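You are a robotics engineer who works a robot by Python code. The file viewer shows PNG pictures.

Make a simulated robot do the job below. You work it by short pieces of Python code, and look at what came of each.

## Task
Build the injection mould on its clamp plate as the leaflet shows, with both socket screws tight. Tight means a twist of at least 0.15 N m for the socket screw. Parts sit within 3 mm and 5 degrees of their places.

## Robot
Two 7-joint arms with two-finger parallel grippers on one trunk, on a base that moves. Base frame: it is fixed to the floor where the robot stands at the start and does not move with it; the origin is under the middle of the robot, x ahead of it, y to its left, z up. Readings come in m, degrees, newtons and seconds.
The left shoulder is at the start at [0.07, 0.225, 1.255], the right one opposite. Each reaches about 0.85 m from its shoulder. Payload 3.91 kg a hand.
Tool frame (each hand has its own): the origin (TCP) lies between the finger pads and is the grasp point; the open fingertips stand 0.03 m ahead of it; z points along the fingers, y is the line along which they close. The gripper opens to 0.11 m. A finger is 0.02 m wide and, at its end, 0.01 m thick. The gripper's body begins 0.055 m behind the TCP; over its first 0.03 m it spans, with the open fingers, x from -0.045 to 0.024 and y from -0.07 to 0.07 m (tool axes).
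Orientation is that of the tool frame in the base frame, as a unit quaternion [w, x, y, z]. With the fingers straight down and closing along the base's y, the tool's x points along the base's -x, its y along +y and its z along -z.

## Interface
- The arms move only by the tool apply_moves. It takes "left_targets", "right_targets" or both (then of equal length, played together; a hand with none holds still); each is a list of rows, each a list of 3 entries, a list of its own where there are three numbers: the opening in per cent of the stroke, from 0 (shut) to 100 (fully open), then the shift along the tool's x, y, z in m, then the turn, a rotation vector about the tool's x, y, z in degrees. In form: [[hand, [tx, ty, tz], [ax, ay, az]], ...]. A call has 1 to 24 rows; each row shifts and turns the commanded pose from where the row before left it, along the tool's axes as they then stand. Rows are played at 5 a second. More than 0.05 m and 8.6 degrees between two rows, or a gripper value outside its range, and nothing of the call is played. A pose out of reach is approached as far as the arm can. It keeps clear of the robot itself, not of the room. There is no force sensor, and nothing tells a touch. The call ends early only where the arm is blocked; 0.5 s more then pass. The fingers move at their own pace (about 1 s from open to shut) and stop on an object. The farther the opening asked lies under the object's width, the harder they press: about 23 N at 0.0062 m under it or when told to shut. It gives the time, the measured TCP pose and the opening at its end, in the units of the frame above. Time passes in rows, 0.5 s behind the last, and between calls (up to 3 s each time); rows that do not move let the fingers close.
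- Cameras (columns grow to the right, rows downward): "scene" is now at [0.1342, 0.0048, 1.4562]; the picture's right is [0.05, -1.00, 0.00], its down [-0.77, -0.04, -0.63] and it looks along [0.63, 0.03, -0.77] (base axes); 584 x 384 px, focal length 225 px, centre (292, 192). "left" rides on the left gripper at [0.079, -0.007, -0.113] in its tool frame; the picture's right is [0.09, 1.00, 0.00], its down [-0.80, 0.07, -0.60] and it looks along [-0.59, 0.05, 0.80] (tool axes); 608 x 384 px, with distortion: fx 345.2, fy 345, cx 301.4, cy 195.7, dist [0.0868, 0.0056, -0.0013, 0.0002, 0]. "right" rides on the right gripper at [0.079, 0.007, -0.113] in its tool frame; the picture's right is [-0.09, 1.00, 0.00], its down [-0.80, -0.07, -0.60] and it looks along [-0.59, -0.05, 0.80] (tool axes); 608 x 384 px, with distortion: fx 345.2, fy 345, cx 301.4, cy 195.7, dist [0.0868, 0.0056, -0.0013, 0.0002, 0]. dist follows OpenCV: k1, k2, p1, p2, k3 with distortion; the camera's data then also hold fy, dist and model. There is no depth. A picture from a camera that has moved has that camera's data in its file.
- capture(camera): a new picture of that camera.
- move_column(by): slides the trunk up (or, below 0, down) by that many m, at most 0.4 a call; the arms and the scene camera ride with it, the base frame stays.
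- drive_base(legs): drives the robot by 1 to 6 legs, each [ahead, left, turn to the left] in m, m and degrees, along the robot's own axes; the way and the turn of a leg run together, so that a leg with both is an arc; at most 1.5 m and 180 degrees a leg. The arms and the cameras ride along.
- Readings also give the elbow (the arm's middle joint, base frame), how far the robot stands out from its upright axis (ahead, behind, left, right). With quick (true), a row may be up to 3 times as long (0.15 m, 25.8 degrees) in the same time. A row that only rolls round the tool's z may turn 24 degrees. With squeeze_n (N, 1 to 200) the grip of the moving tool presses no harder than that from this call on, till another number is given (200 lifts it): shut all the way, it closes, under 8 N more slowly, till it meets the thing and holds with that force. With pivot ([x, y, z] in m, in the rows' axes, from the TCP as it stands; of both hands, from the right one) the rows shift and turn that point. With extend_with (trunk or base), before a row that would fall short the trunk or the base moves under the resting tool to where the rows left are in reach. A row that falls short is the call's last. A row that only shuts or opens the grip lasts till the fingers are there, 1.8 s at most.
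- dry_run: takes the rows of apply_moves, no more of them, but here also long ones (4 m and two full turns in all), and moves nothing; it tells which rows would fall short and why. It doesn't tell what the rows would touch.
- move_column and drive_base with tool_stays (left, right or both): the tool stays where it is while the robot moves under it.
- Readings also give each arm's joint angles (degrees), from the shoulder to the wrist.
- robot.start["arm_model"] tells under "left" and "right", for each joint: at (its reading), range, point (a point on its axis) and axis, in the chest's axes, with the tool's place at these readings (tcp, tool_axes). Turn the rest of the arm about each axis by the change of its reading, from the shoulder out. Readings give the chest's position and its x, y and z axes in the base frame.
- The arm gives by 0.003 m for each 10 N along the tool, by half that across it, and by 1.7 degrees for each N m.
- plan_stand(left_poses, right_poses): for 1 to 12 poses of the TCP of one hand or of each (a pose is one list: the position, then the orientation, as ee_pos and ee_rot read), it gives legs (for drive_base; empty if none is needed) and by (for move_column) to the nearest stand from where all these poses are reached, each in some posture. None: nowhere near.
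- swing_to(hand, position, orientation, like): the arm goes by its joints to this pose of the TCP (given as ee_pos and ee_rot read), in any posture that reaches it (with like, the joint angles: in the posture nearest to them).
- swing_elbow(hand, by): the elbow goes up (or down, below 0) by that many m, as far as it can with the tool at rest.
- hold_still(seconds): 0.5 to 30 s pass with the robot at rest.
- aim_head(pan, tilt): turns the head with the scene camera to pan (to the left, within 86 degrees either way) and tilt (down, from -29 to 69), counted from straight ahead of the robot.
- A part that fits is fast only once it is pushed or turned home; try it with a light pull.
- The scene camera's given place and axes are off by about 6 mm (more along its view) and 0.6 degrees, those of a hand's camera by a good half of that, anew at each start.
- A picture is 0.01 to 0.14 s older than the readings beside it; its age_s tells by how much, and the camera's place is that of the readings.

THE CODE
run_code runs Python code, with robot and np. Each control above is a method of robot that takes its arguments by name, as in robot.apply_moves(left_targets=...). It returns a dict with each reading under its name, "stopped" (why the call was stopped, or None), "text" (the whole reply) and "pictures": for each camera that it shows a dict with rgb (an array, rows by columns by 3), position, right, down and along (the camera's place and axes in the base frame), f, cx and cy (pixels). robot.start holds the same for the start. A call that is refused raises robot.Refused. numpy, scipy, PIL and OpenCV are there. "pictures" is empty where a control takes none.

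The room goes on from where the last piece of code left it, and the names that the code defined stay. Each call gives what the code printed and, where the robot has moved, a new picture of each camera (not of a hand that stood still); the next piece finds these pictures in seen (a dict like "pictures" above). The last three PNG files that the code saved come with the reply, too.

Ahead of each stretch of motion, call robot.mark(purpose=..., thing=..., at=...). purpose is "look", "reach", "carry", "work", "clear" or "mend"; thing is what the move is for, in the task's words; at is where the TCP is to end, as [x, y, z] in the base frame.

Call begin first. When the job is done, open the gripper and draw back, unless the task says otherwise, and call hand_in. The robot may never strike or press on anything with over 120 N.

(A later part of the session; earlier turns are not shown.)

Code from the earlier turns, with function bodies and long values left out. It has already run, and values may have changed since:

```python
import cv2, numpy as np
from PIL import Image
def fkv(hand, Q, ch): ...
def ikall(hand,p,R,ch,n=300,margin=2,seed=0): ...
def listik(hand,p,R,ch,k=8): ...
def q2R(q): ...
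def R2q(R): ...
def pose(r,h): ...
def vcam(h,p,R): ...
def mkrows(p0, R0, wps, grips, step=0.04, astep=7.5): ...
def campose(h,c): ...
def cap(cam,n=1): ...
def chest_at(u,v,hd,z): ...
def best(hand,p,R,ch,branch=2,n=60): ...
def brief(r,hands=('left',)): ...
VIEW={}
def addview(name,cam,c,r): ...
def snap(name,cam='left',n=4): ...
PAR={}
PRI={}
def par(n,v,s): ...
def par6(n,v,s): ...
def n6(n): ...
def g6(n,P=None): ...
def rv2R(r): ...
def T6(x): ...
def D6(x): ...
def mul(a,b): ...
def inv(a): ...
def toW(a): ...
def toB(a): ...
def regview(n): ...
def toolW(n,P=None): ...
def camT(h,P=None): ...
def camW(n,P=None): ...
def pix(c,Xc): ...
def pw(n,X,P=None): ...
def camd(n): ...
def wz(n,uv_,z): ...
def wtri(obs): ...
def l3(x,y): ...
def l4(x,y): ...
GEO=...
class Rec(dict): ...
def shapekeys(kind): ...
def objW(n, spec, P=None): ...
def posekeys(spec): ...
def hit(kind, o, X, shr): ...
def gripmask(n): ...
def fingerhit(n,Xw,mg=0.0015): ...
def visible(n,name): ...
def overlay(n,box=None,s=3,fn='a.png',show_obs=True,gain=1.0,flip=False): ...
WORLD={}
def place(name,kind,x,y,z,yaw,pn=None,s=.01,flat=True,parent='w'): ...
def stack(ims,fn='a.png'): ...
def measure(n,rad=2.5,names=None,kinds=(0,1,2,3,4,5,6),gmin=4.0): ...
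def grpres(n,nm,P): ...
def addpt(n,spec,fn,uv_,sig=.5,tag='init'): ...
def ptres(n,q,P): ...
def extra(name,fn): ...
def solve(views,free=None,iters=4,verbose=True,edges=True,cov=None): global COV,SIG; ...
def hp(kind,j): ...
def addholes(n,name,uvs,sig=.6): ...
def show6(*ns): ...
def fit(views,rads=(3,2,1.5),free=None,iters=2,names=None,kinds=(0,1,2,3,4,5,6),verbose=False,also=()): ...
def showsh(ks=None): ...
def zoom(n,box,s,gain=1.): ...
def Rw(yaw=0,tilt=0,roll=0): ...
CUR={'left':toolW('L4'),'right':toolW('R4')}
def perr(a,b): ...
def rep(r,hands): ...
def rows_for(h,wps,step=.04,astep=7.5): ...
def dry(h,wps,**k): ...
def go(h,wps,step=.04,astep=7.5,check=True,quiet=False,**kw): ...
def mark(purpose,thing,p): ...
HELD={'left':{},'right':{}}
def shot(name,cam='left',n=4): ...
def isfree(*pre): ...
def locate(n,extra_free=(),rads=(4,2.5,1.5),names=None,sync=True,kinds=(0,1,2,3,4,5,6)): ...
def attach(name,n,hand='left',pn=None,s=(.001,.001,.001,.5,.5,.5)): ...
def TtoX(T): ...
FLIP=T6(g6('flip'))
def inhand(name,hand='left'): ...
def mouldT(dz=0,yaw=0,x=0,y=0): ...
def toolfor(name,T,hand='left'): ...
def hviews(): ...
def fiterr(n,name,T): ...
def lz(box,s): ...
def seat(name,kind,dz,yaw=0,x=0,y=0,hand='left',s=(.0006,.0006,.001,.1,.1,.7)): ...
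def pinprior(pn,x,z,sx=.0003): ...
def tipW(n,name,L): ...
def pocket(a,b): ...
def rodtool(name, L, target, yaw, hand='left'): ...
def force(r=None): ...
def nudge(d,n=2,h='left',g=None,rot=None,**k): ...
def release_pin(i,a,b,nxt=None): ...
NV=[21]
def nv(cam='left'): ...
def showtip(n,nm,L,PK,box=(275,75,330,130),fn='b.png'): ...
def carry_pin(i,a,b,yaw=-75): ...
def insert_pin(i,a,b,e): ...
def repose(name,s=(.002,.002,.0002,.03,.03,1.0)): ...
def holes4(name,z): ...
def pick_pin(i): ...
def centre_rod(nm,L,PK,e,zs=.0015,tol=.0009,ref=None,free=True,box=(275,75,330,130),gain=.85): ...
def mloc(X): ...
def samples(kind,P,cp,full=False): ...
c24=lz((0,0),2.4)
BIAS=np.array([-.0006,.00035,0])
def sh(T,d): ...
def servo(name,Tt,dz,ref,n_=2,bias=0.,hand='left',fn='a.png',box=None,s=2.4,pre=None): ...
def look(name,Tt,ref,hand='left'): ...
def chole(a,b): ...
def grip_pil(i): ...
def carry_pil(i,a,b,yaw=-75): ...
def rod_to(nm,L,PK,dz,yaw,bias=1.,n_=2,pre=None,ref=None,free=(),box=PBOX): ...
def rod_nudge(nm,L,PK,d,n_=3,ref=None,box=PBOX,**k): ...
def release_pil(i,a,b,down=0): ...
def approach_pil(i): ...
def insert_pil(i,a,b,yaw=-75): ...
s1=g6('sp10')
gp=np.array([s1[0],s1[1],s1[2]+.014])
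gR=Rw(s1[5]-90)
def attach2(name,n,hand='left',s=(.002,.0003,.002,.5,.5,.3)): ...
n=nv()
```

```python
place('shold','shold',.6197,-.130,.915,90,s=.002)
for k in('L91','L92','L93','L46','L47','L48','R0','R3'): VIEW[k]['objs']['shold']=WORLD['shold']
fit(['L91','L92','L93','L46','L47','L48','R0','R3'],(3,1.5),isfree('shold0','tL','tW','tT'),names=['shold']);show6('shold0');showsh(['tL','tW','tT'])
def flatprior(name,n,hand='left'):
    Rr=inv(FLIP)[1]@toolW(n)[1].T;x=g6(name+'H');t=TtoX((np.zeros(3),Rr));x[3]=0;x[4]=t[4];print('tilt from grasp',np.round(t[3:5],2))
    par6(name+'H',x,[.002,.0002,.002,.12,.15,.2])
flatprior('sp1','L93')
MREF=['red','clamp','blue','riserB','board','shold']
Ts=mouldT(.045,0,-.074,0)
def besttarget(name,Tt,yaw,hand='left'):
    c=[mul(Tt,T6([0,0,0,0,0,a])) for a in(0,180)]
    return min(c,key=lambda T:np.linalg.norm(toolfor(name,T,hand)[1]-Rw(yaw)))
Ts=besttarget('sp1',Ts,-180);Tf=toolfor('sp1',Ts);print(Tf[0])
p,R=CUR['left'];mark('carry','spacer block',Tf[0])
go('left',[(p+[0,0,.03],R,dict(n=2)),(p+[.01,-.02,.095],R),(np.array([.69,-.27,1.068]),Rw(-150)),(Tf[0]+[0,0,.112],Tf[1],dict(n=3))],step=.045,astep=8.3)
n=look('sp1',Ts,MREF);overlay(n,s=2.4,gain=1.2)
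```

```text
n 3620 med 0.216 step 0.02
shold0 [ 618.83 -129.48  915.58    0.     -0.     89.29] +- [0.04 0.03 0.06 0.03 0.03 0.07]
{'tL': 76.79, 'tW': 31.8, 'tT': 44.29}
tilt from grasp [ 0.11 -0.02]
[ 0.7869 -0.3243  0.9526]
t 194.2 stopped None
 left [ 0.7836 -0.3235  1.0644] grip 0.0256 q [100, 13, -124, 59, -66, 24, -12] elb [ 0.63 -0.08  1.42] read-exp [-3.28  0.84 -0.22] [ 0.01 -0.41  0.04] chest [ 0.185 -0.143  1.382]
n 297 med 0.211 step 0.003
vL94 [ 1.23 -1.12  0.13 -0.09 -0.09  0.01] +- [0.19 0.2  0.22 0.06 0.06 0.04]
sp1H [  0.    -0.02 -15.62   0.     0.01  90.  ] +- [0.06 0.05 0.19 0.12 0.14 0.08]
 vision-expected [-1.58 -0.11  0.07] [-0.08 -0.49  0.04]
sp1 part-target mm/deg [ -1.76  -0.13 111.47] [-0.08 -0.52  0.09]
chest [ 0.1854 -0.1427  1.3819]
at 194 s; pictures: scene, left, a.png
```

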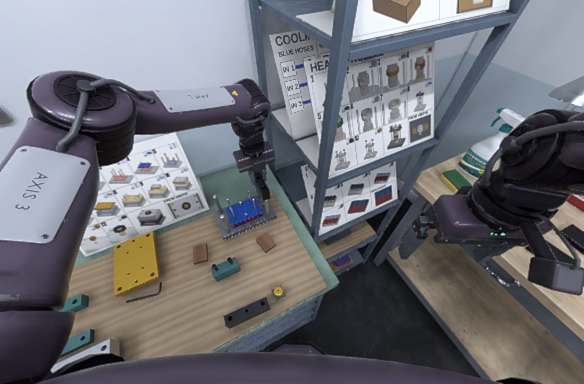

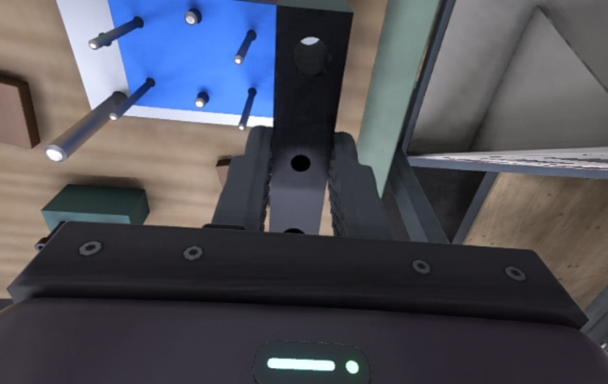

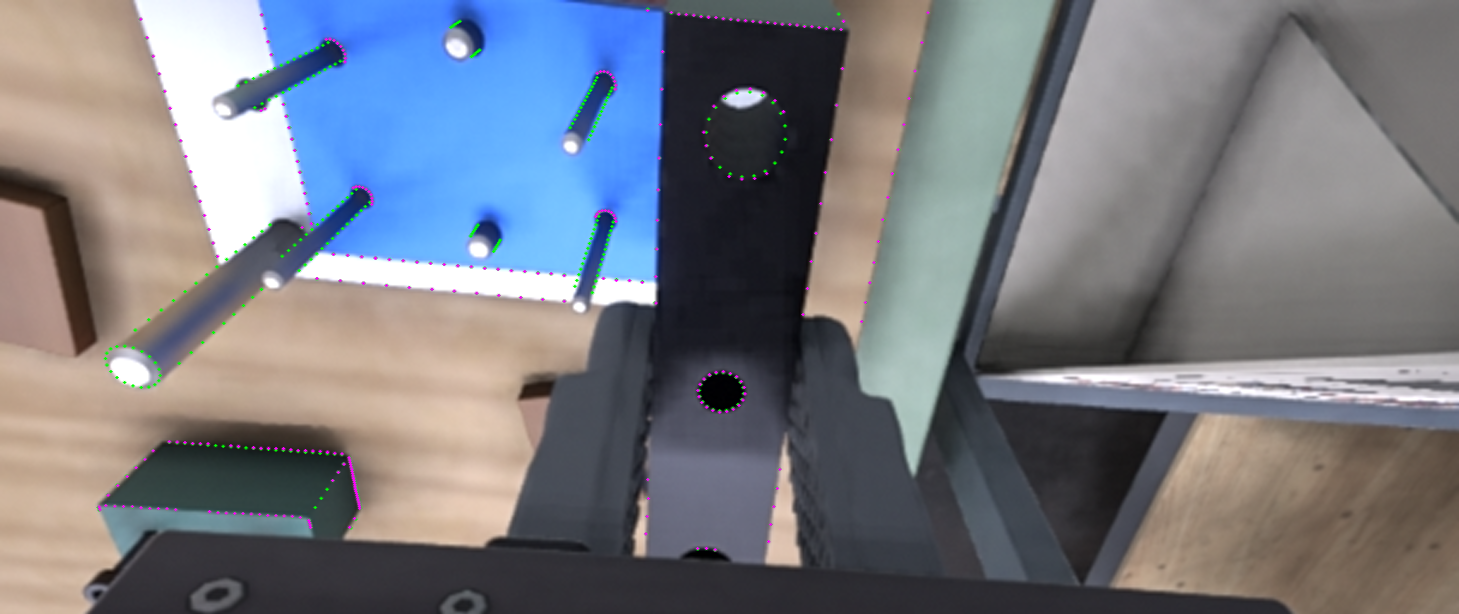

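```python
def parterr(n,name,Tt,depth=0):
    T=objW(n,VIEW[n]['objs'][name]);return (T[0]-T[1][:,2]*depth)-(Tt[0]-Tt[1][:,2]*depth)
def thread(name,Ts,z1,z2,depth,ref):
    n=servo(name,Ts,z1,ref,n_=2,bias=.4,pre=z1+.005,fn=None);e=parterr(n,name,Ts,depth);print('bottom',e*1e3)
    if np.hypot(e[0],e[1])>.0014:
        nudge([-.85*e[0],-.85*e[1],0],n=2,quiet=True);n=look(name,Ts,ref);e=parterr(n,name,Ts,depth);print('bottom',e*1e3)
    nudge([-.8*e[0]+.6*BIAS[0],-.8*e[1]+.6*BIAS[1],z2-e[2]],n=4,quiet=True);n=look(name,Ts,ref);e=parterr(n,name,Ts,depth);print('bottom',e*1e3);overlay(n,s=2.4,gain=1.2);return e
e=thread('sp1',Ts,.099,.088,.045,MREF)
```

```text
n 266 med 0.228 step 0.004
vL95 [ 0.35 -0.36  0.38 -0.06 -0.04  0.03] +- [0.21 0.2  0.21 0.06 0.07 0.05]
sp1H [  0.02  -0.   -15.73   0.    -0.03  89.96] +- [0.06 0.05 0.19 0.12 0.14 0.08]
 vision-expected [-0.36  0.16  1.8 ] [0.21 0.07 0.13]
sp1 part-target mm/deg [ -0.63   0.34 100.68] [0.21 0.11 0.08]
chest [ 0.1852 -0.1425  1.3819]
bottom [ -0.7193   0.504  100.6824]
n 274 med 0.214 step 0.005
vL96 [ 0.97 -1.06  0.31 -0.1  -0.03  0.05] +- [0.18 0.18 0.2  0.06 0.07 0.05]
sp1H [ -0.03  -0.06 -15.51   0.01   0.04  90.03] +- [0.06 0.05 0.19 0.12 0.14 0.08]
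 vision-expected [ 0.25  0.16 -1.2 ] [ 0.   -0.05  0.  ]
sp1 part-target mm/deg [-0.1   0.36 87.02] [ 0.21 -0.01  0.16]
chest [ 0.1854 -0.1429  1.3819]
bottom [-0.0993  0.5254 87.0186]
at 196 s; pictures: scene, left, a.png
```

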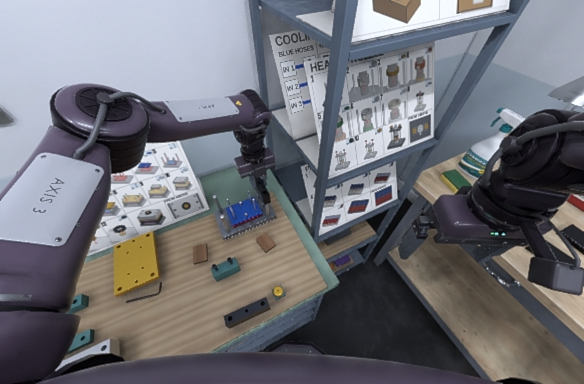

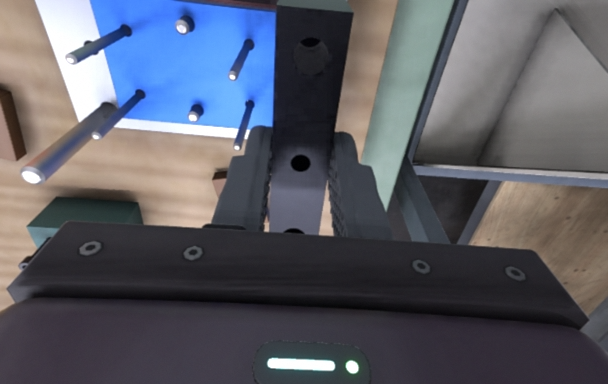

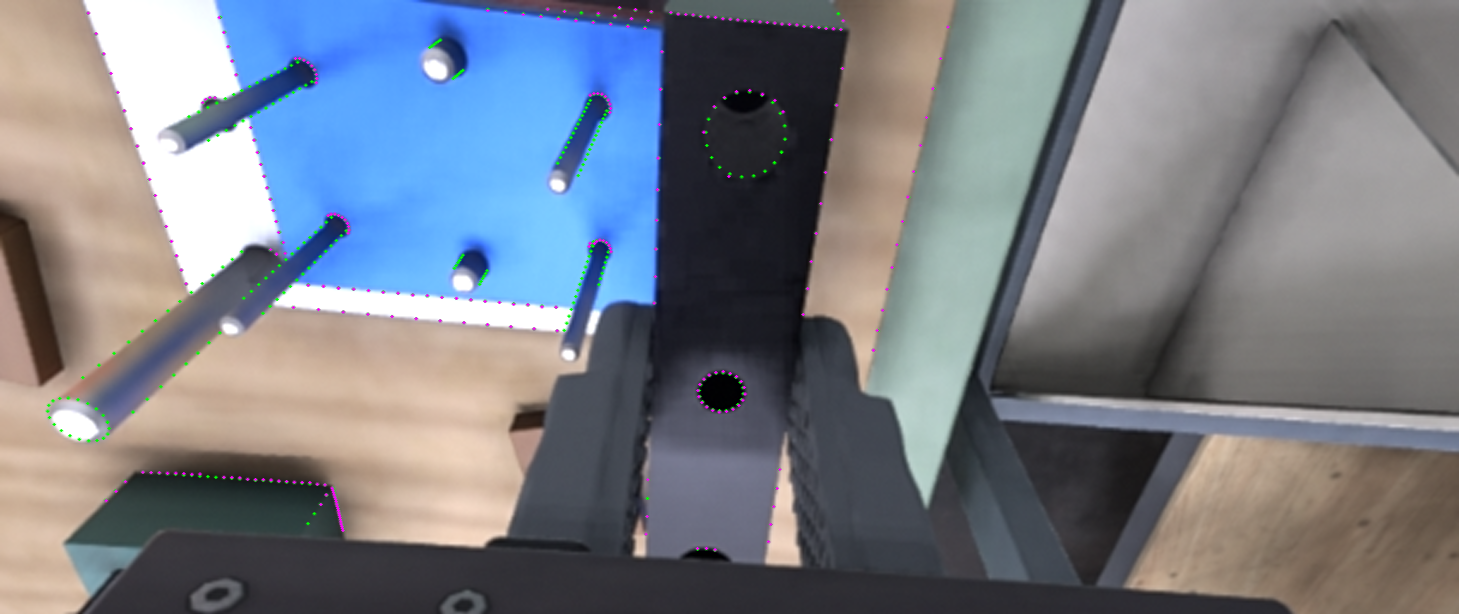

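```python
def slide(name,Ts,zs,depth,ref):
    for z in zs:
        n=servo(name,Ts,z,ref,n_=5,bias=.3,fn=None);e=parterr(n,name,Ts,depth)
        if e[2]>max(z,0)+.003: print('HELD UP');break
    overlay(n,s=2.4,gain=1.2);return e
e=slide('sp1',Ts,(.04,-.002),.045,MREF)
```

```text
n 270 med 0.319 step 0.101
vL97 [ 0.32 -0.78  0.66 -0.05  0.04 -0.04] +- [0.13 0.12 0.16 0.06 0.08 0.05]
sp1H [  0.05  -0.04 -15.81   0.    -0.05  90.01] +- [0.06 0.05 0.22 0.12 0.14 0.09]
 vision-expected [0.06 0.54 0.31] [-0.21  0.34 -0.38]
sp1 part-target mm/deg [-0.3   0.57 40.01] [-0.2   0.43 -0.4 ]
chest [ 0.1856 -0.1428  1.3819]
n 255 med 0.288 step 0.085
vL98 [-0.03 -0.62  0.78 -0.12 -0.01  0.06] +- [0.11 0.1  0.14 0.07 0.08 0.06]
sp1H [  0.1    0.   -15.78   0.     0.03  89.93] +- [0.07 0.06 0.22 0.12 0.14 0.09]
 vision-expected [ 0.88 -0.77  2.24] [-0.08  0.18  0.13]
sp1 part-target mm/deg [ 0.6  -0.73  0.28] [-0.09  0.1   0.05]
chest [ 0.1836 -0.1422  1.3881]
at 199 s; pictures: scene, left, a.png
```

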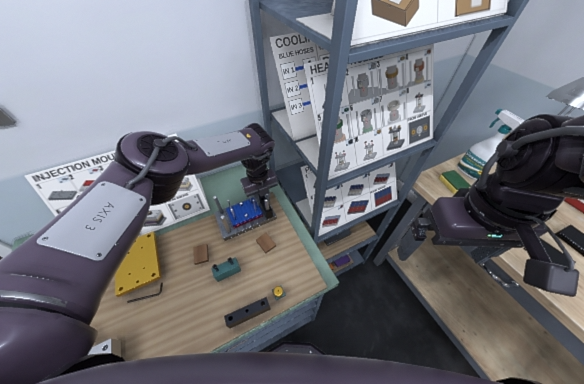

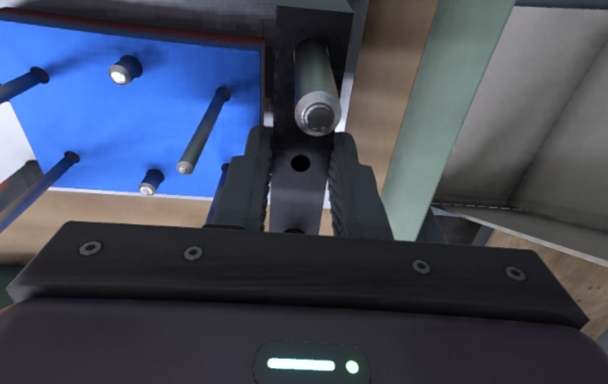

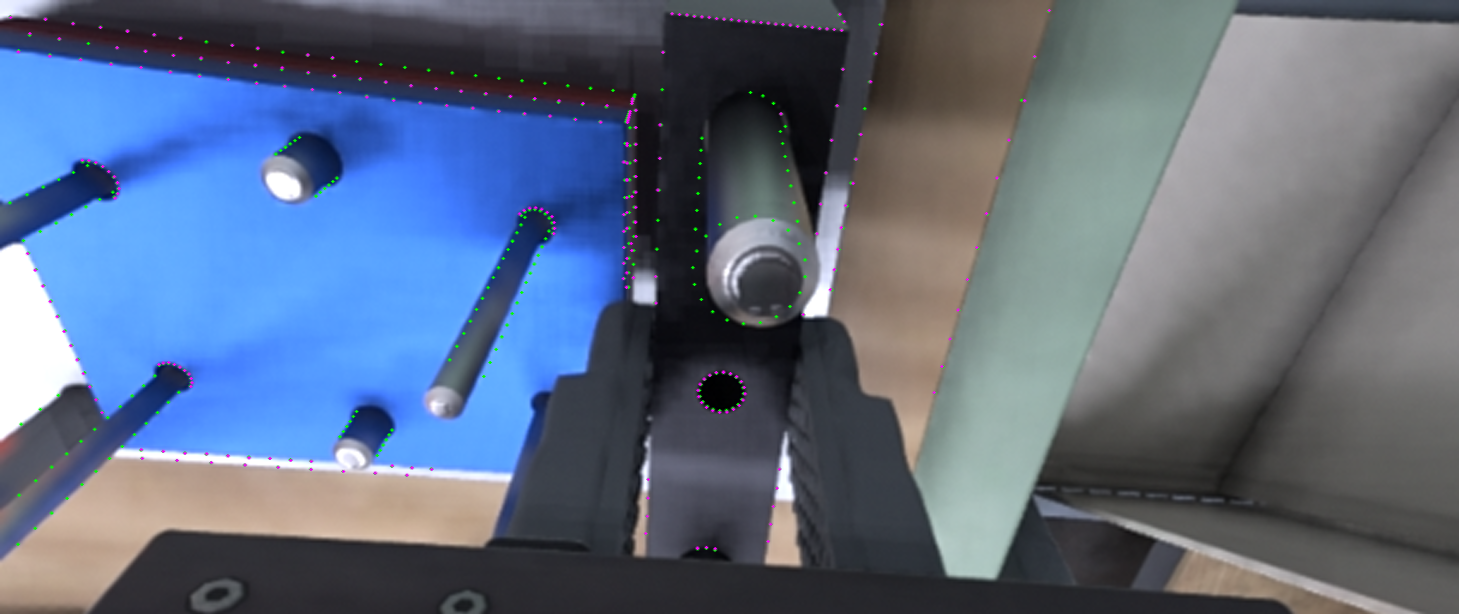

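```python
nudge([-.0005,.0008,.0015],n=2,quiet=True);n=look('sp1',Ts,MREF);overlay(n,(150,0,450,230),4,gain=1.2)
```

```text
n 255 med 0.304 step 0.081
vL99 [-0.04 -0.68  0.8  -0.09 -0.    0.06] +- [0.11 0.1  0.14 0.07 0.08 0.06]
sp1H [  0.11   0.   -15.82   0.     0.03  89.94] +- [0.07 0.06 0.22 0.12 0.14 0.09]
 vision-expected [ 0.5  -0.87 -1.48] [ 0.04  0.   -0.01]
sp1 part-target mm/deg [ 0.6  -0.79  0.25] [-0.05  0.11  0.05]
chest [ 0.1835 -0.1439  1.3884]
at 200 s; pictures: scene, a.png
```

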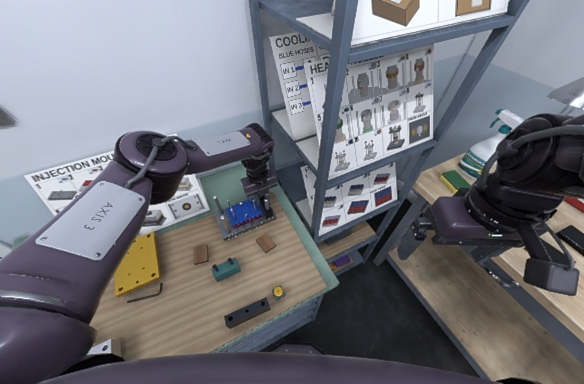

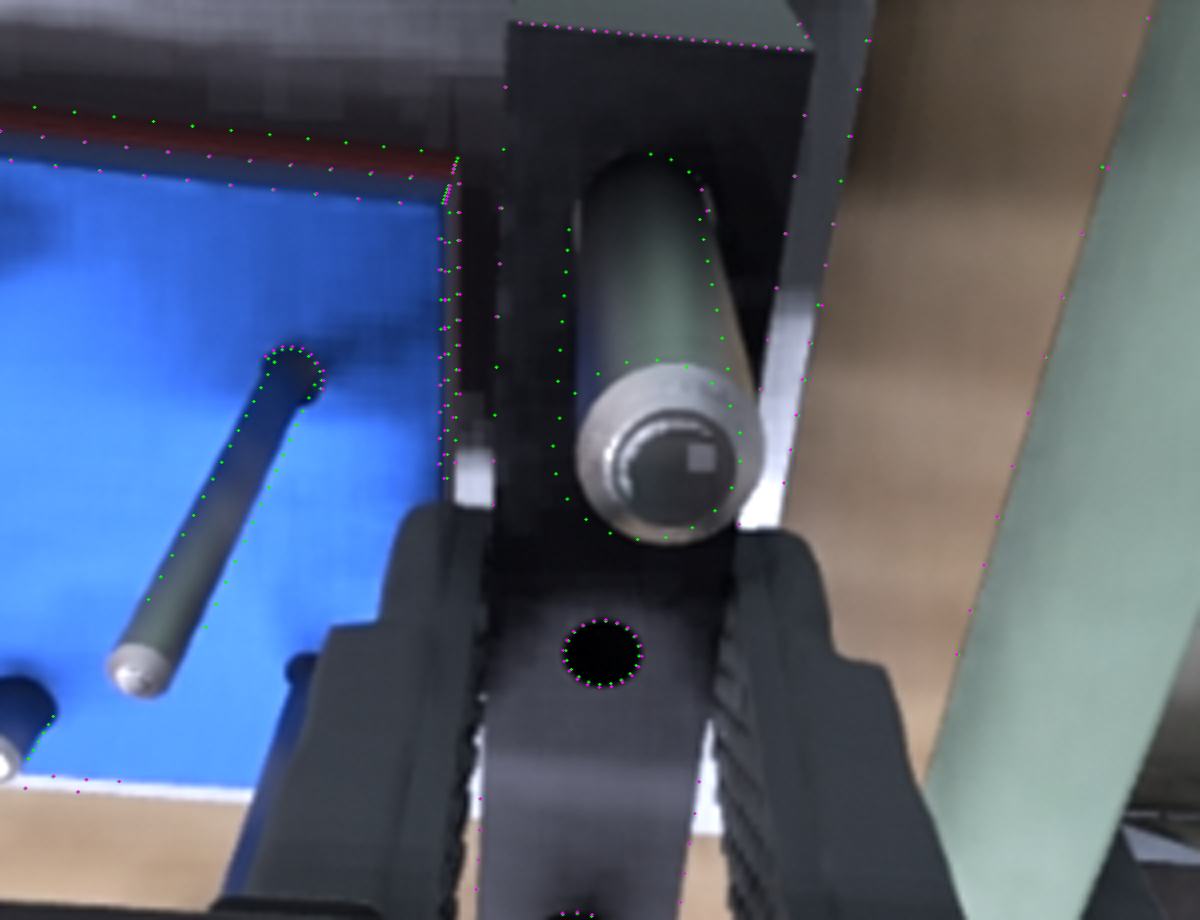

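```python
nudge([-.0002,.0004,.0022],n=2,quiet=True);n=look('sp1',Ts,MREF);overlay(n,(150,0,450,230),4,gain=1.2)
```

```text
n 257 med 0.273 step 0.102
vL100 [ 0.21 -0.32 -0.3  -0.1  -0.02  0.05] +- [0.11 0.1  0.14 0.07 0.08 0.06]
sp1H [  0.05  -0.02 -15.37   0.    -0.02  89.94] +- [0.06 0.05 0.23 0.12 0.15 0.09]
 vision-expected [-1.13  0.04 -0.2 ] [-0.06 -0.36  0.03]
sp1 part-target mm/deg [-0.58 -0.34  2.71] [-0.1  -0.21  0.08]
chest [ 0.1839 -0.1444  1.3885]
at 201 s; pictures: scene, a.png
```

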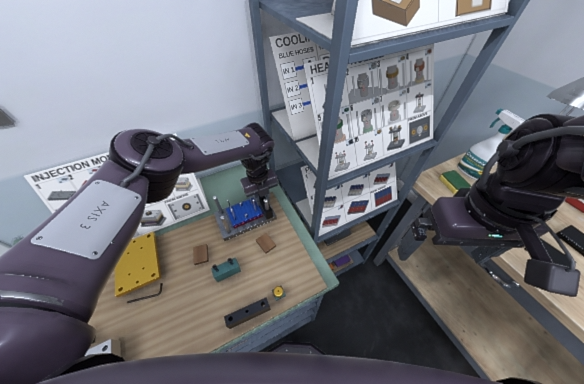

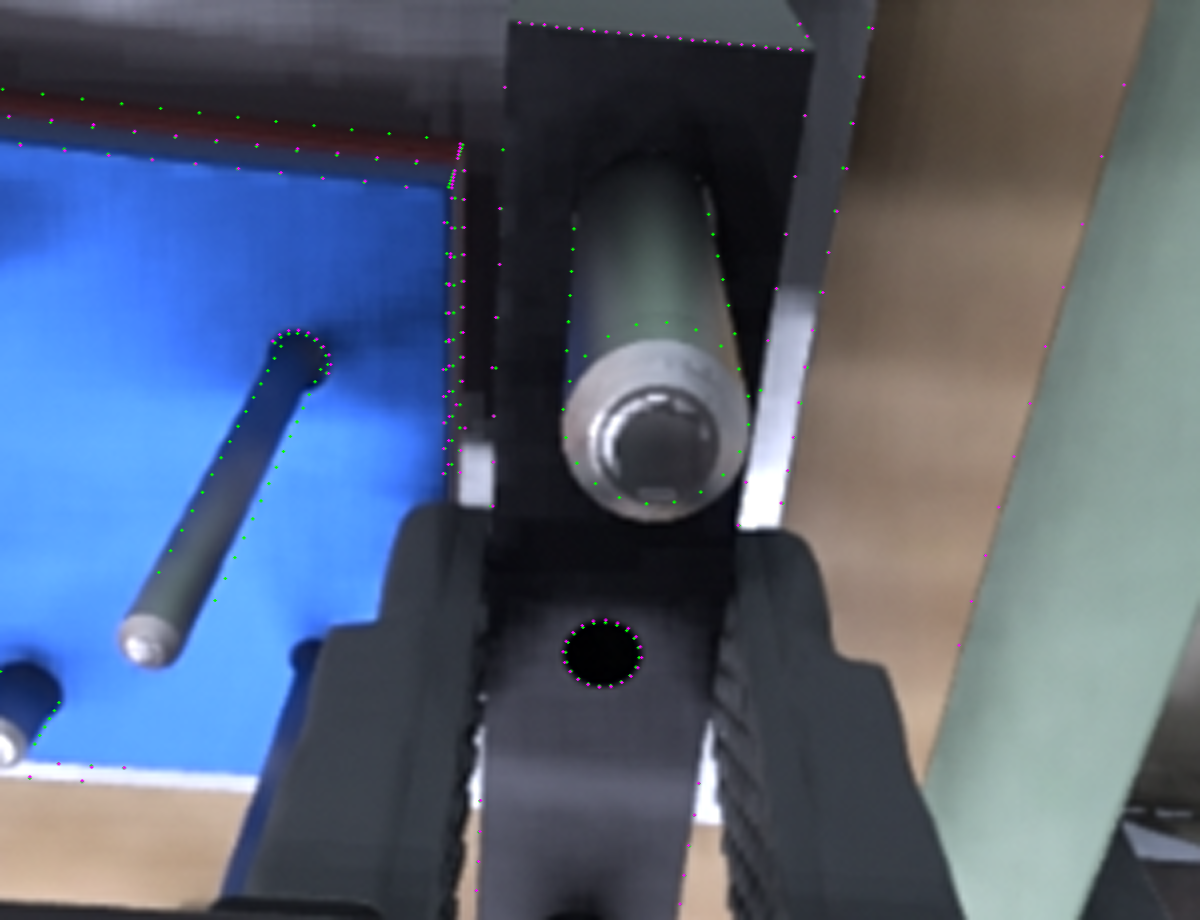

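```python
nudge([0,.0006,-.0025],n=3,quiet=True);n=look('sp1',Ts,MREF);overlay(n,(150,0,450,230),4,gain=1.2)
```

```text
n 239 med 0.234 step 0.192
vL101 [ 0.62 -1.04 -0.14 -0.1   0.03  0.08] +- [0.11 0.1  0.16 0.07 0.08 0.06]
sp1H [  0.04  -0.02 -15.32   0.    -0.02  89.94] +- [0.06 0.06 0.23 0.12 0.15 0.09]
 vision-expected [-0.15  0.16  0.81] [ 0.06  0.01 -0.02]
sp1 part-target mm/deg [-0.72  0.43  1.07] [-0.05 -0.2   0.05]
chest [ 0.184  -0.1442  1.3885]
at 202 s; pictures: scene, a.png
```

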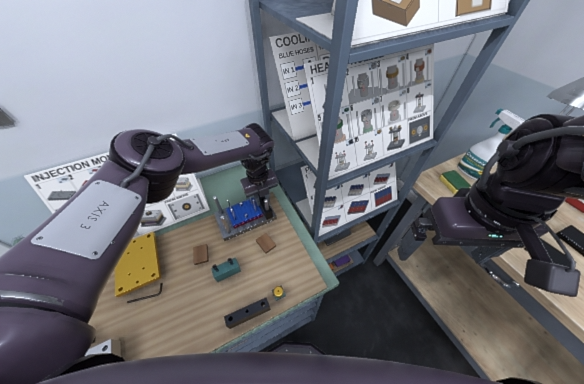

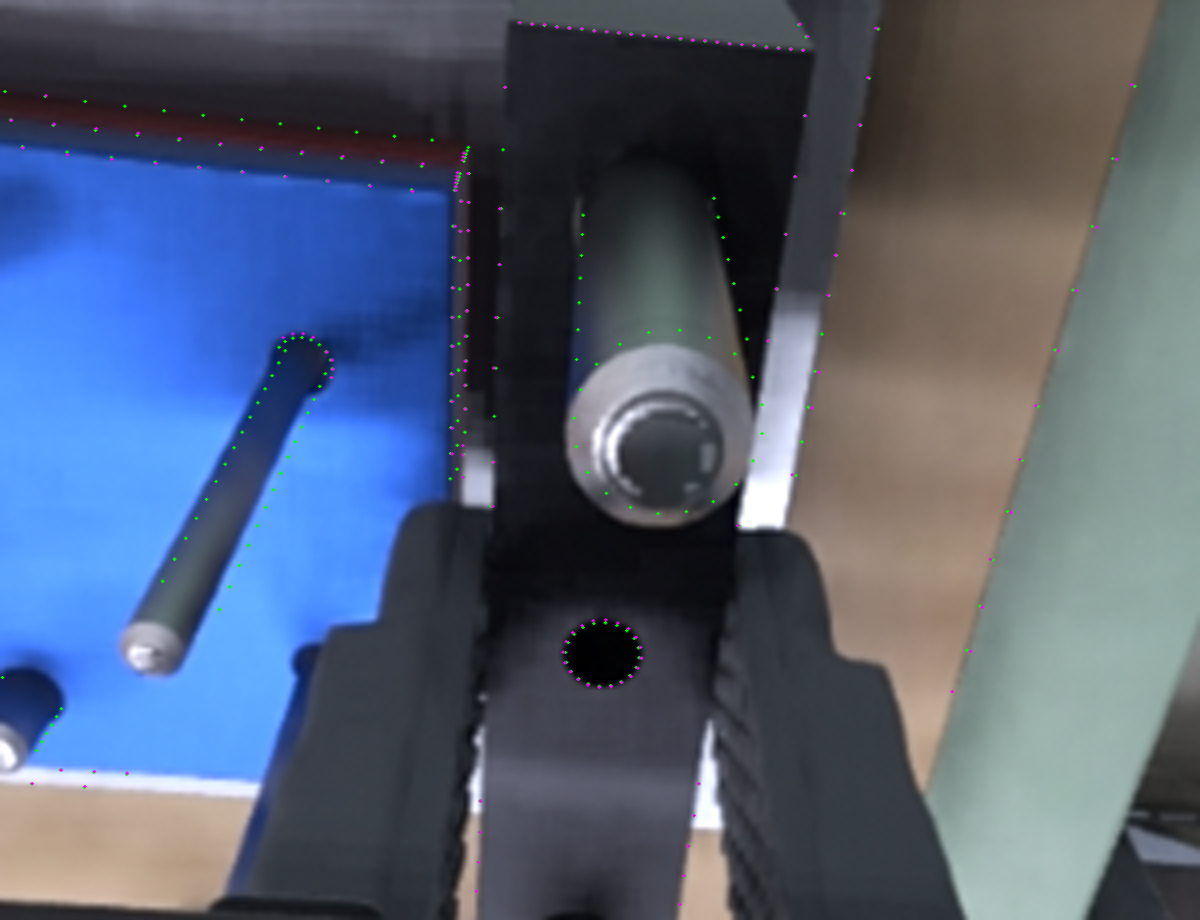

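```python
def release_sp(name,x,d):
    p,R=CUR['left'];p=p+np.array(d);mark('clear','spacer block',p+[0,0,.09])
    go('left',[(p,R,dict(n=2)),(p,R,dict(g=33,n=2)),(p+[0,0,.09],R,dict(n=3))],quiet=True)
    seat(name,'sp',.045,0,x,0);n=nv();locate(n,(name+'M',),names=MREF+[name]);overlay(n,s=2.4,gain=1.2,fn='b.png');return n
n=release_sp('sp1',-.074,[.0005,-.0002,-.0012])
s0=g6('sp00');gp=np.array([s0[0],s0[1],s0[2]+.014]);gR=Rw(s0[5]-90)
mark('reach','spacer block',gp)
go('left',[(np.array([.66,-.24,1.035]),Rw(-140),dict(g=42)),(gp+[.02,0,.075],gR),(gp+[0,0,.045],gR)],step=.048,astep=8.3)
n=nv();locate(n,names=['sp0','shold','riserB','board']);overlay(n,s=2.4,gain=1.3);print(n)
```

```text
n 411 med 0.207 step 0.086
vL102 [ 0.59 -0.71  1.22 -0.08 -0.04  0.1 ] +- [0.17 0.15 0.17 0.06 0.06 0.03]
sp1M [-73.98   0.39  45.67   0.    -0.     0.  ] +- [0.09 0.24 0.52 0.1  0.1  0.12]
 vision-expected [-0.35  2.29 -0.59] [ 0.05  0.13 -0.01]
t 207.7 stopped None
 left [ 0.4738 -0.1504  0.9737] grip 0.0461 q [80, 40, -117, 130, -68, -27, 113] elb [0.64 0.06 1.34] read-exp [-1.23 -2.78 -1.35] [ 0.16  0.   -0.16] chest [ 0.184 -0.143  1.386]
n 283 med 0.198 step 0.002
vL103 [ 0.58  0.4   0.26 -0.07 -0.05  0.04] +- [0.07 0.1  0.14 0.05 0.04 0.03]
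 vision-expected [-0.55 -2.77 -1.24] [ 0.12 -0.02 -0.14]
L103
at 208 s; pictures: scene, left, b.png, a.png
```

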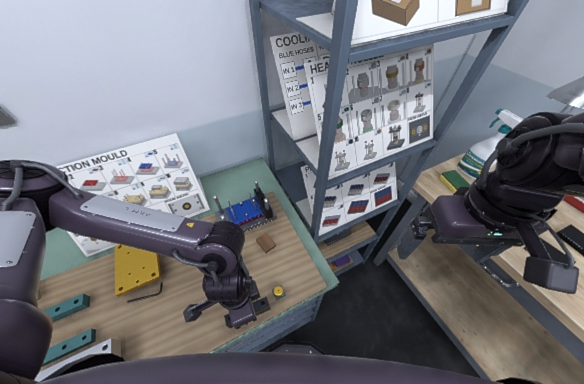

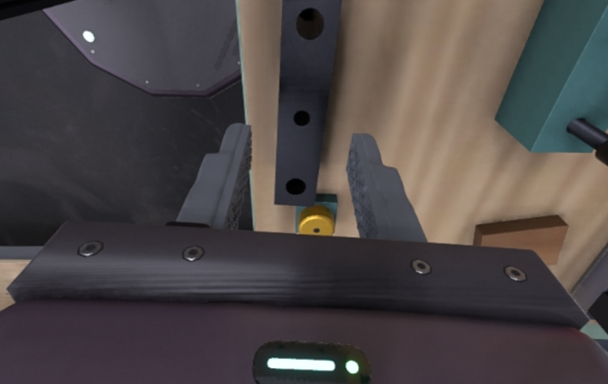

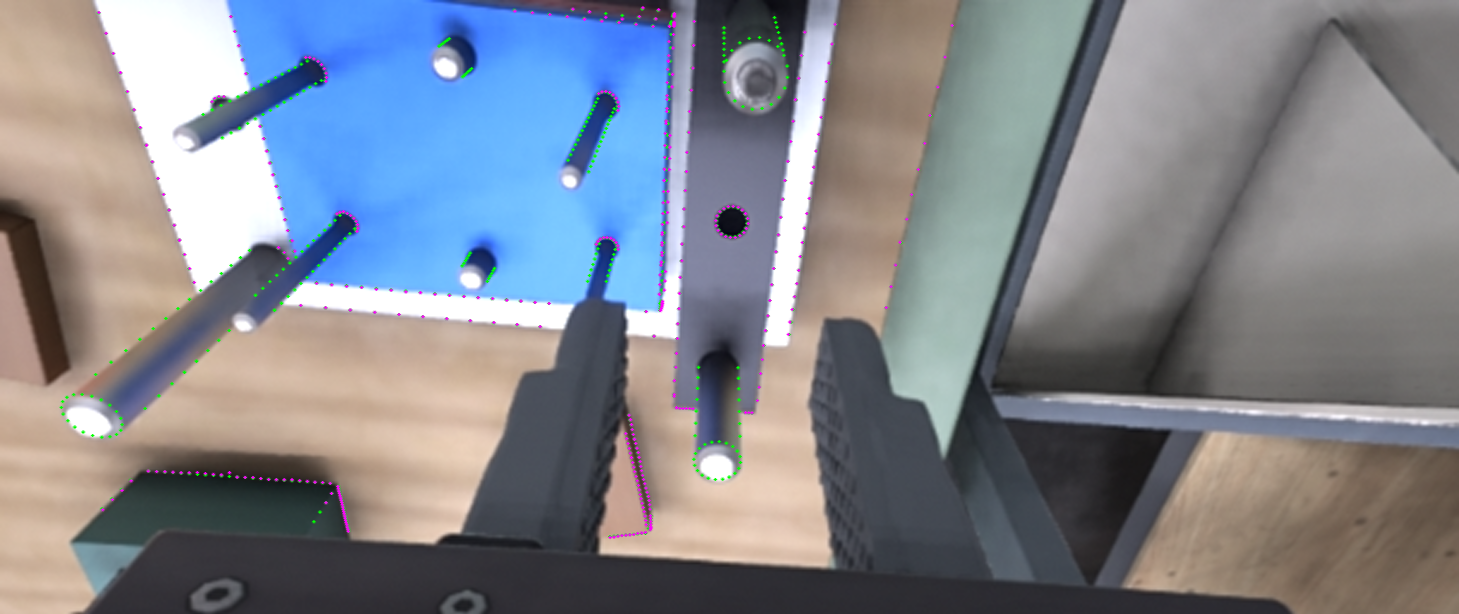

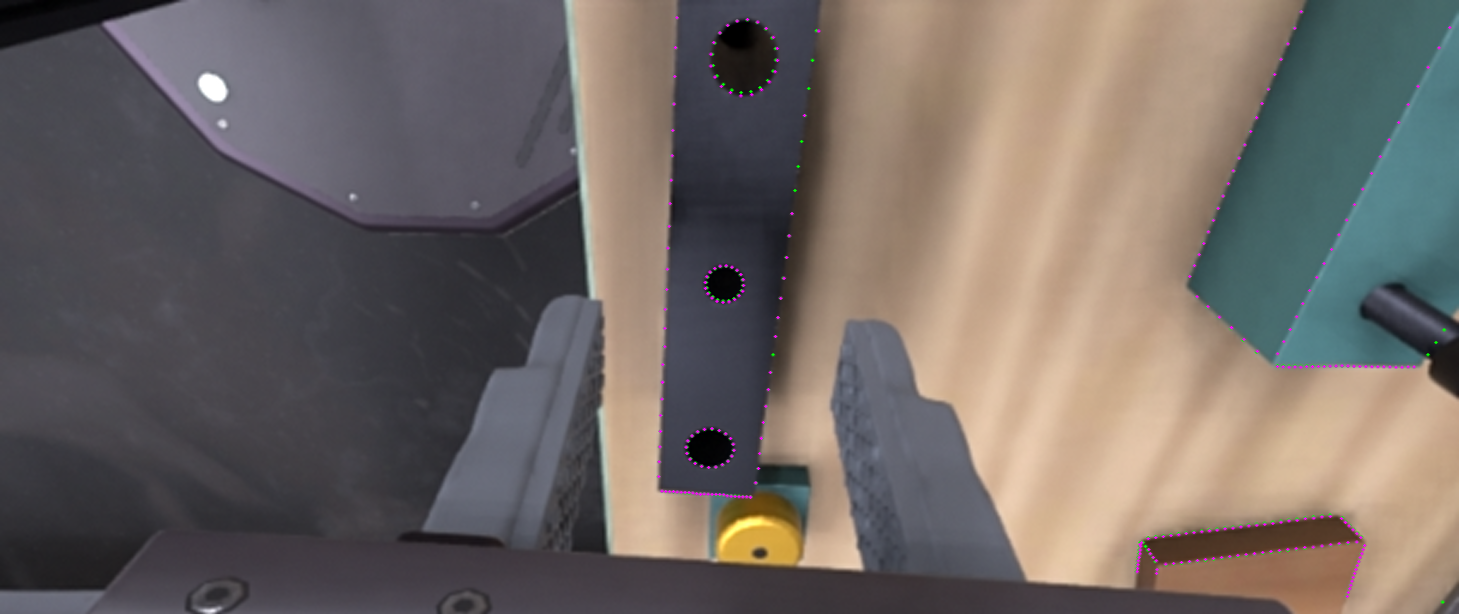

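```python
SREF=['shold','riserB','board']
go('left',[(gp+[0,0,.002],gR,dict(n=3))],quiet=True)
n=nv();locate(n,names=SREF+['sp0'])
go('left',[(gp,gR,dict(n=1)),(gp,gR,dict(g=0))])
n=nv();locate(n,names=SREF);attach2('sp0',n);VIEW[n]['objs'].update(HELD['left']);flatprior('sp0',n)
locate(n,('sp0H',),names=SREF+['sp0'],rads=(3,2,1.5))
MREF=['red','clamp','blue','riserB','board','shold','sp1']
Ts=besttarget('sp0',mouldT(.0455,0,.074,0),-180);Tf=toolfor('sp0',Ts);print(Tf[0])
p,R=CUR['left'];mark('carry','spacer block',Tf[0])
go('left',[(p+[0,0,.03],R,dict(n=2)),(p+[.045,-.005,.097],R),(np.array([.68,-.17,1.068]),Rw(-150)),(Tf[0]+[.001,0,.112],Tf[1],dict(n=3))],step=.045,astep=8.3)
n=look('sp0',Ts,MREF);overlay(n,s=2.4,gain=1.2)
```

```text
n 170 med 0.192 step 0.012
vL104 [ 0.94 -0.21 -0.05 -0.03 -0.02 -0.01] +- [0.05 0.06 0.18 0.08 0.06 0.03]
 vision-expected [-1.15  2.69 -0.47] [-0.13  0.18  0.33]
t 209.9 stopped None
 left [ 0.4744 -0.1483  0.9304] grip 0.0259 q [74, 40, -120, 124, -62, -32, 106] elb [0.64 0.06 1.31] read-exp [-0.64 -0.71  0.35] [ 0.08 -0.08 -0.16] chest [ 0.183 -0.143  1.386]
n 57 med 0.117 step 0.001
vL105 [ 0.54  0.24  0.49 -0.01 -0.05  0.07] +- [0.32 0.32 0.38 0.08 0.08 0.07]
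 vision-expected [ 0.47 -1.34  1.  ] [ 0.09 -0.06 -0.09]
tilt from grasp [-0.05 -0.1 ]
n 147 med 0.247 step 0.003
vL105 [ 0.54  0.24  0.49 -0.01 -0.05  0.07] +- [0.32 0.32 0.38 0.08 0.08 0.07]
sp0H [ -1.35  -0.   -15.01   0.01  -0.02  89.96] +- [0.07 0.05 0.21 0.12 0.14 0.08]
 vision-expected [ 0.47 -1.34  1.  ] [ 0.09 -0.06 -0.09]
[ 0.7868 -0.1763  0.9531]
t 213.5 stopped None
 left [ 0.7893 -0.1766  1.0658] grip 0.0259 q [102, 41, -119, 83, -70, 11, -18] elb [0.65 0.06 1.42] read-exp [ 1.5  -0.32  0.66] [ 0.12 -0.52  0.17] chest [ 0.185 -0.142  1.387]
n 386 med 0.247 step 0.019
vL106 [ 0.54 -1.49  1.3  -0.07  0.01  0.06] +- [0.22 0.2  0.19 0.06 0.07 0.05]
sp0H [ -1.24   0.03 -15.31   0.    -0.1   89.95] +- [0.06 0.05 0.18 0.12 0.13 0.07]
 vision-expected [ 1.51 -2.06  2.15] [ 0.11 -0.44  0.22]
sp0 part-target mm/deg [  2.51  -2.05 113.87] [ 0.11 -0.36  0.21]
chest [ 0.1855 -0.1419  1.3867]
at 214 s; pictures: scene, left, a.png
```

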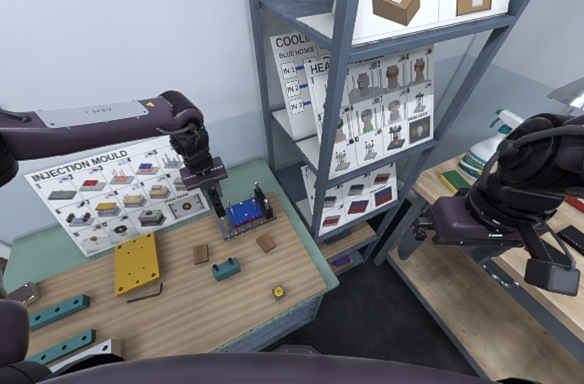

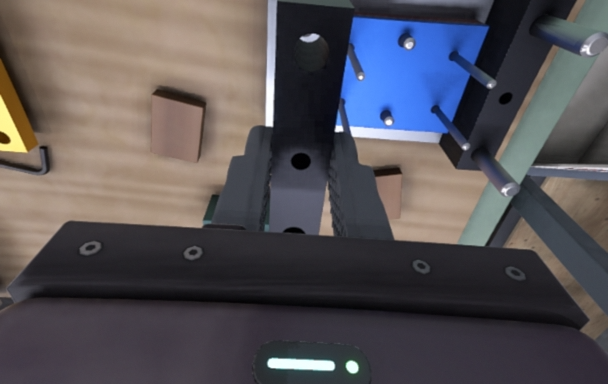

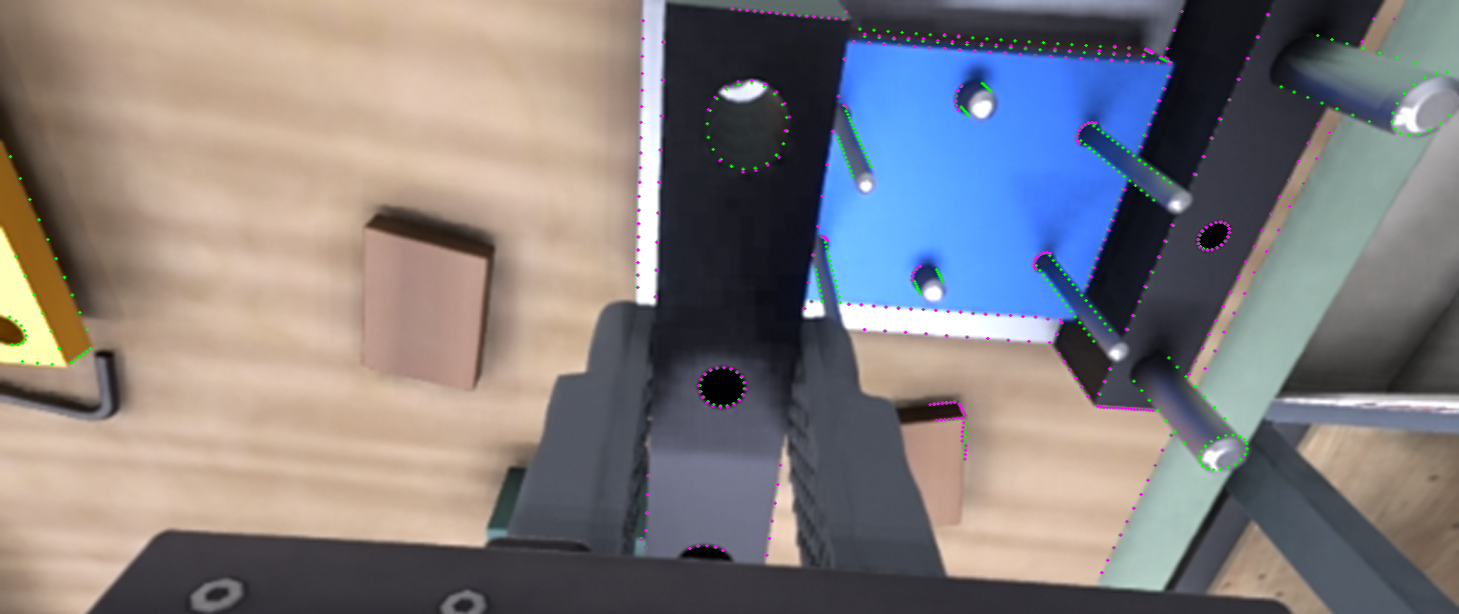

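```python
r0=g6('red0');place('riserR','riser',r0[0],r0[1],r0[2]-.012,r0[5],s=.001);PRI['riserR0.2']=(PAR['riserB0.2'],.0002)
VIEW['L106']['objs']['riserR']=WORLD['riserR'];fit(['L106'],(3,1.5),isfree('riserR0'),names=['riserR']);show6('riserR0');print(r0)
MREF+=['riserR','yel']
e=thread('sp0',Ts,.099,.088,.045,MREF)
if e[2]<.0905: e=slide('sp0',Ts,(.04,.004),.045,MREF)
```

```text
n 532 med 0.22 step 0.016
riserR0 [715.33 -66.68 884.73   0.     0.   -10.9 ] +- [0.14 0.11 0.19 0.03 0.03 0.26]
[  0.7155  -0.067    0.8967  -0.0022  -0.002  -10.8593]
n 568 med 0.216 step 0.006
vL107 [ 0.48  0.07  1.07 -0.01 -0.02  0.02] +- [0.16 0.14 0.1  0.04 0.06 0.03]
sp0H [ -1.24   0.03 -15.32   0.    -0.12  89.94] +- [0.06 0.05 0.18 0.12 0.13 0.07]
 vision-expected [-1.36  0.91  0.14] [-0.1   0.53 -0.34]
sp0 part-target mm/deg [-1.74  1.01 99.11] [-0.1   0.55 -0.35]
chest [ 0.1857 -0.1419  1.3867]
bottom [-2.1739  0.9347 99.1136]
n 559 med 0.239 step 0.003
vL108 [ 0.8  -0.36  1.34  0.02 -0.01  0.03] +- [0.16 0.14 0.1  0.04 0.06 0.03]
sp0H [ -1.22   0.04 -15.3   -0.    -0.09  89.94] +- [0.06 0.05 0.18 0.12 0.13 0.07]
 vision-expected [-0.59  0.08  0.3 ] [ 0.02 -0.04 -0.02]
sp0 part-target mm/deg [-0.49  0.3  99.43] [-0.08  0.48 -0.37]
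chest [ 0.1858 -0.1418  1.3867]
bottom [-0.8674  0.2425 99.4317]
n 535 med 0.232 step 0.004
vL109 [ 0.78 -0.71  0.86 -0.   -0.   -0.  ] +- [0.15 0.14 0.1  0.04 0.06 0.03]
sp0H [ -1.24   0.02 -15.31   0.    -0.11  89.96] +- [0.06 0.05 0.18 0.12 0.13 0.07]
 vision-expected [ 0.97 -0.74 -0.98] [0.02 0.02 0.02]
sp0 part-target mm/deg [ 0.83 -0.39 87.01] [-0.06  0.52 -0.33]
chest [ 0.1858 -0.1419  1.3867]
bottom [ 0.4216 -0.4366 87.0086]
n 450 med 0.255 step 0.041
vL110 [ 0.89 -1.   -0.29 -0.04  0.02  0.03] +- [0.11 0.1  0.09 0.04 0.07 0.03]
sp0H [ -1.21   0.03 -15.4    0.    -0.09  89.95] +- [0.07 0.05 0.2  0.12 0.14 0.08]
 vision-expected [ 0.4   1.43 -0.94] [-0.24  0.13  0.08]
sp0 part-target mm/deg [ 0.16  1.47 38.96] [-0.24  0.11  0.08]
chest [ 0.1859 -0.1419  1.3867]
n 341 med 0.255 step 0.019
vL111 [ 0.54 -0.98  0.58  0.1   0.04 -0.01] +- [0.08 0.1  0.08 0.05 0.07 0.03]
sp0H [ -1.24   0.01 -15.16  -0.    -0.1   89.97] +- [0.07 0.05 0.22 0.12 0.14 0.08]
 vision-expected [-0.42 -1.47  1.02] [ 0.45 -0.02  0.03]
sp0 part-target mm/deg [-0.56 -1.22  5.26] [ 0.46 -0.01  0.05]
chest [ 0.1859 -0.1415  1.3867]
at 220 s; pictures: scene, left, a.png
```

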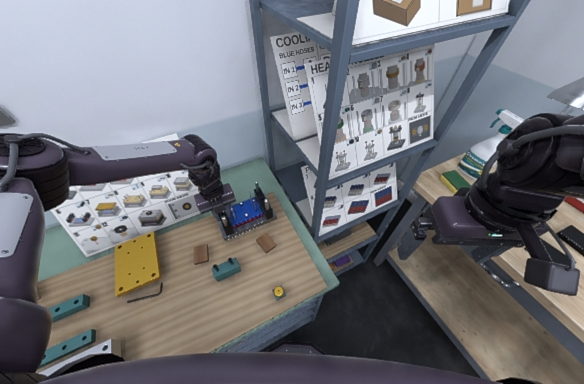

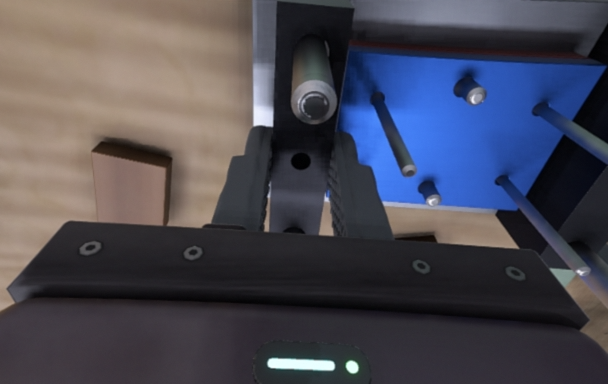

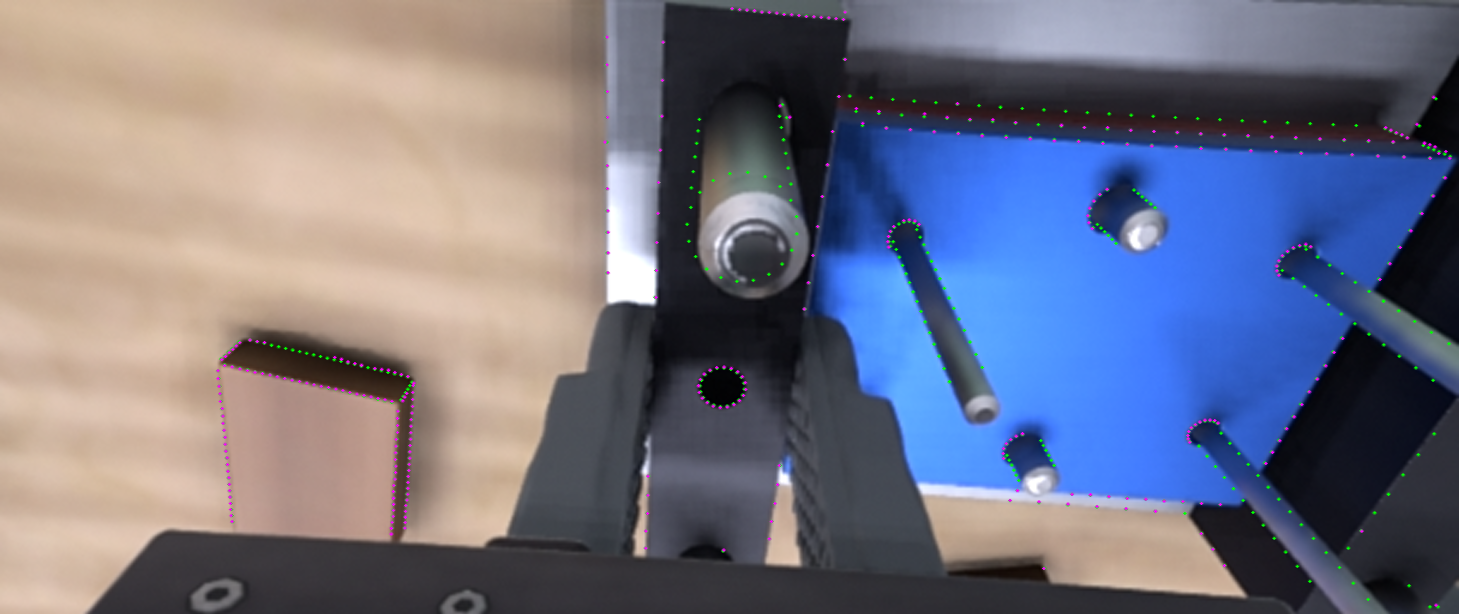

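```python
nudge([.0003,.0011,-.0045],n=3,quiet=True,rot=[-.3,0,0]);n=look('sp0',Ts,MREF);overlay(n,(150,0,450,230),4,gain=1.2)
```

```text
n 342 med 0.255 step 0.013
vL112 [ 0.51 -0.59 -0.06  0.06  0.    0.  ] +- [0.08 0.08 0.08 0.04 0.07 0.03]
sp0H [ -1.28   0.01 -14.95   0.    -0.09  89.97] +- [0.07 0.05 0.23 0.12 0.15 0.09]
 vision-expected [0.28 0.26 0.12] [-0.47 -0.06  0.02]
sp0 part-target mm/deg [ 0.07 -0.06  1.09] [-0.32 -0.08  0.07]
chest [ 0.1856 -0.1417  1.3867]
at 221 s; pictures: scene, left, a.png
```

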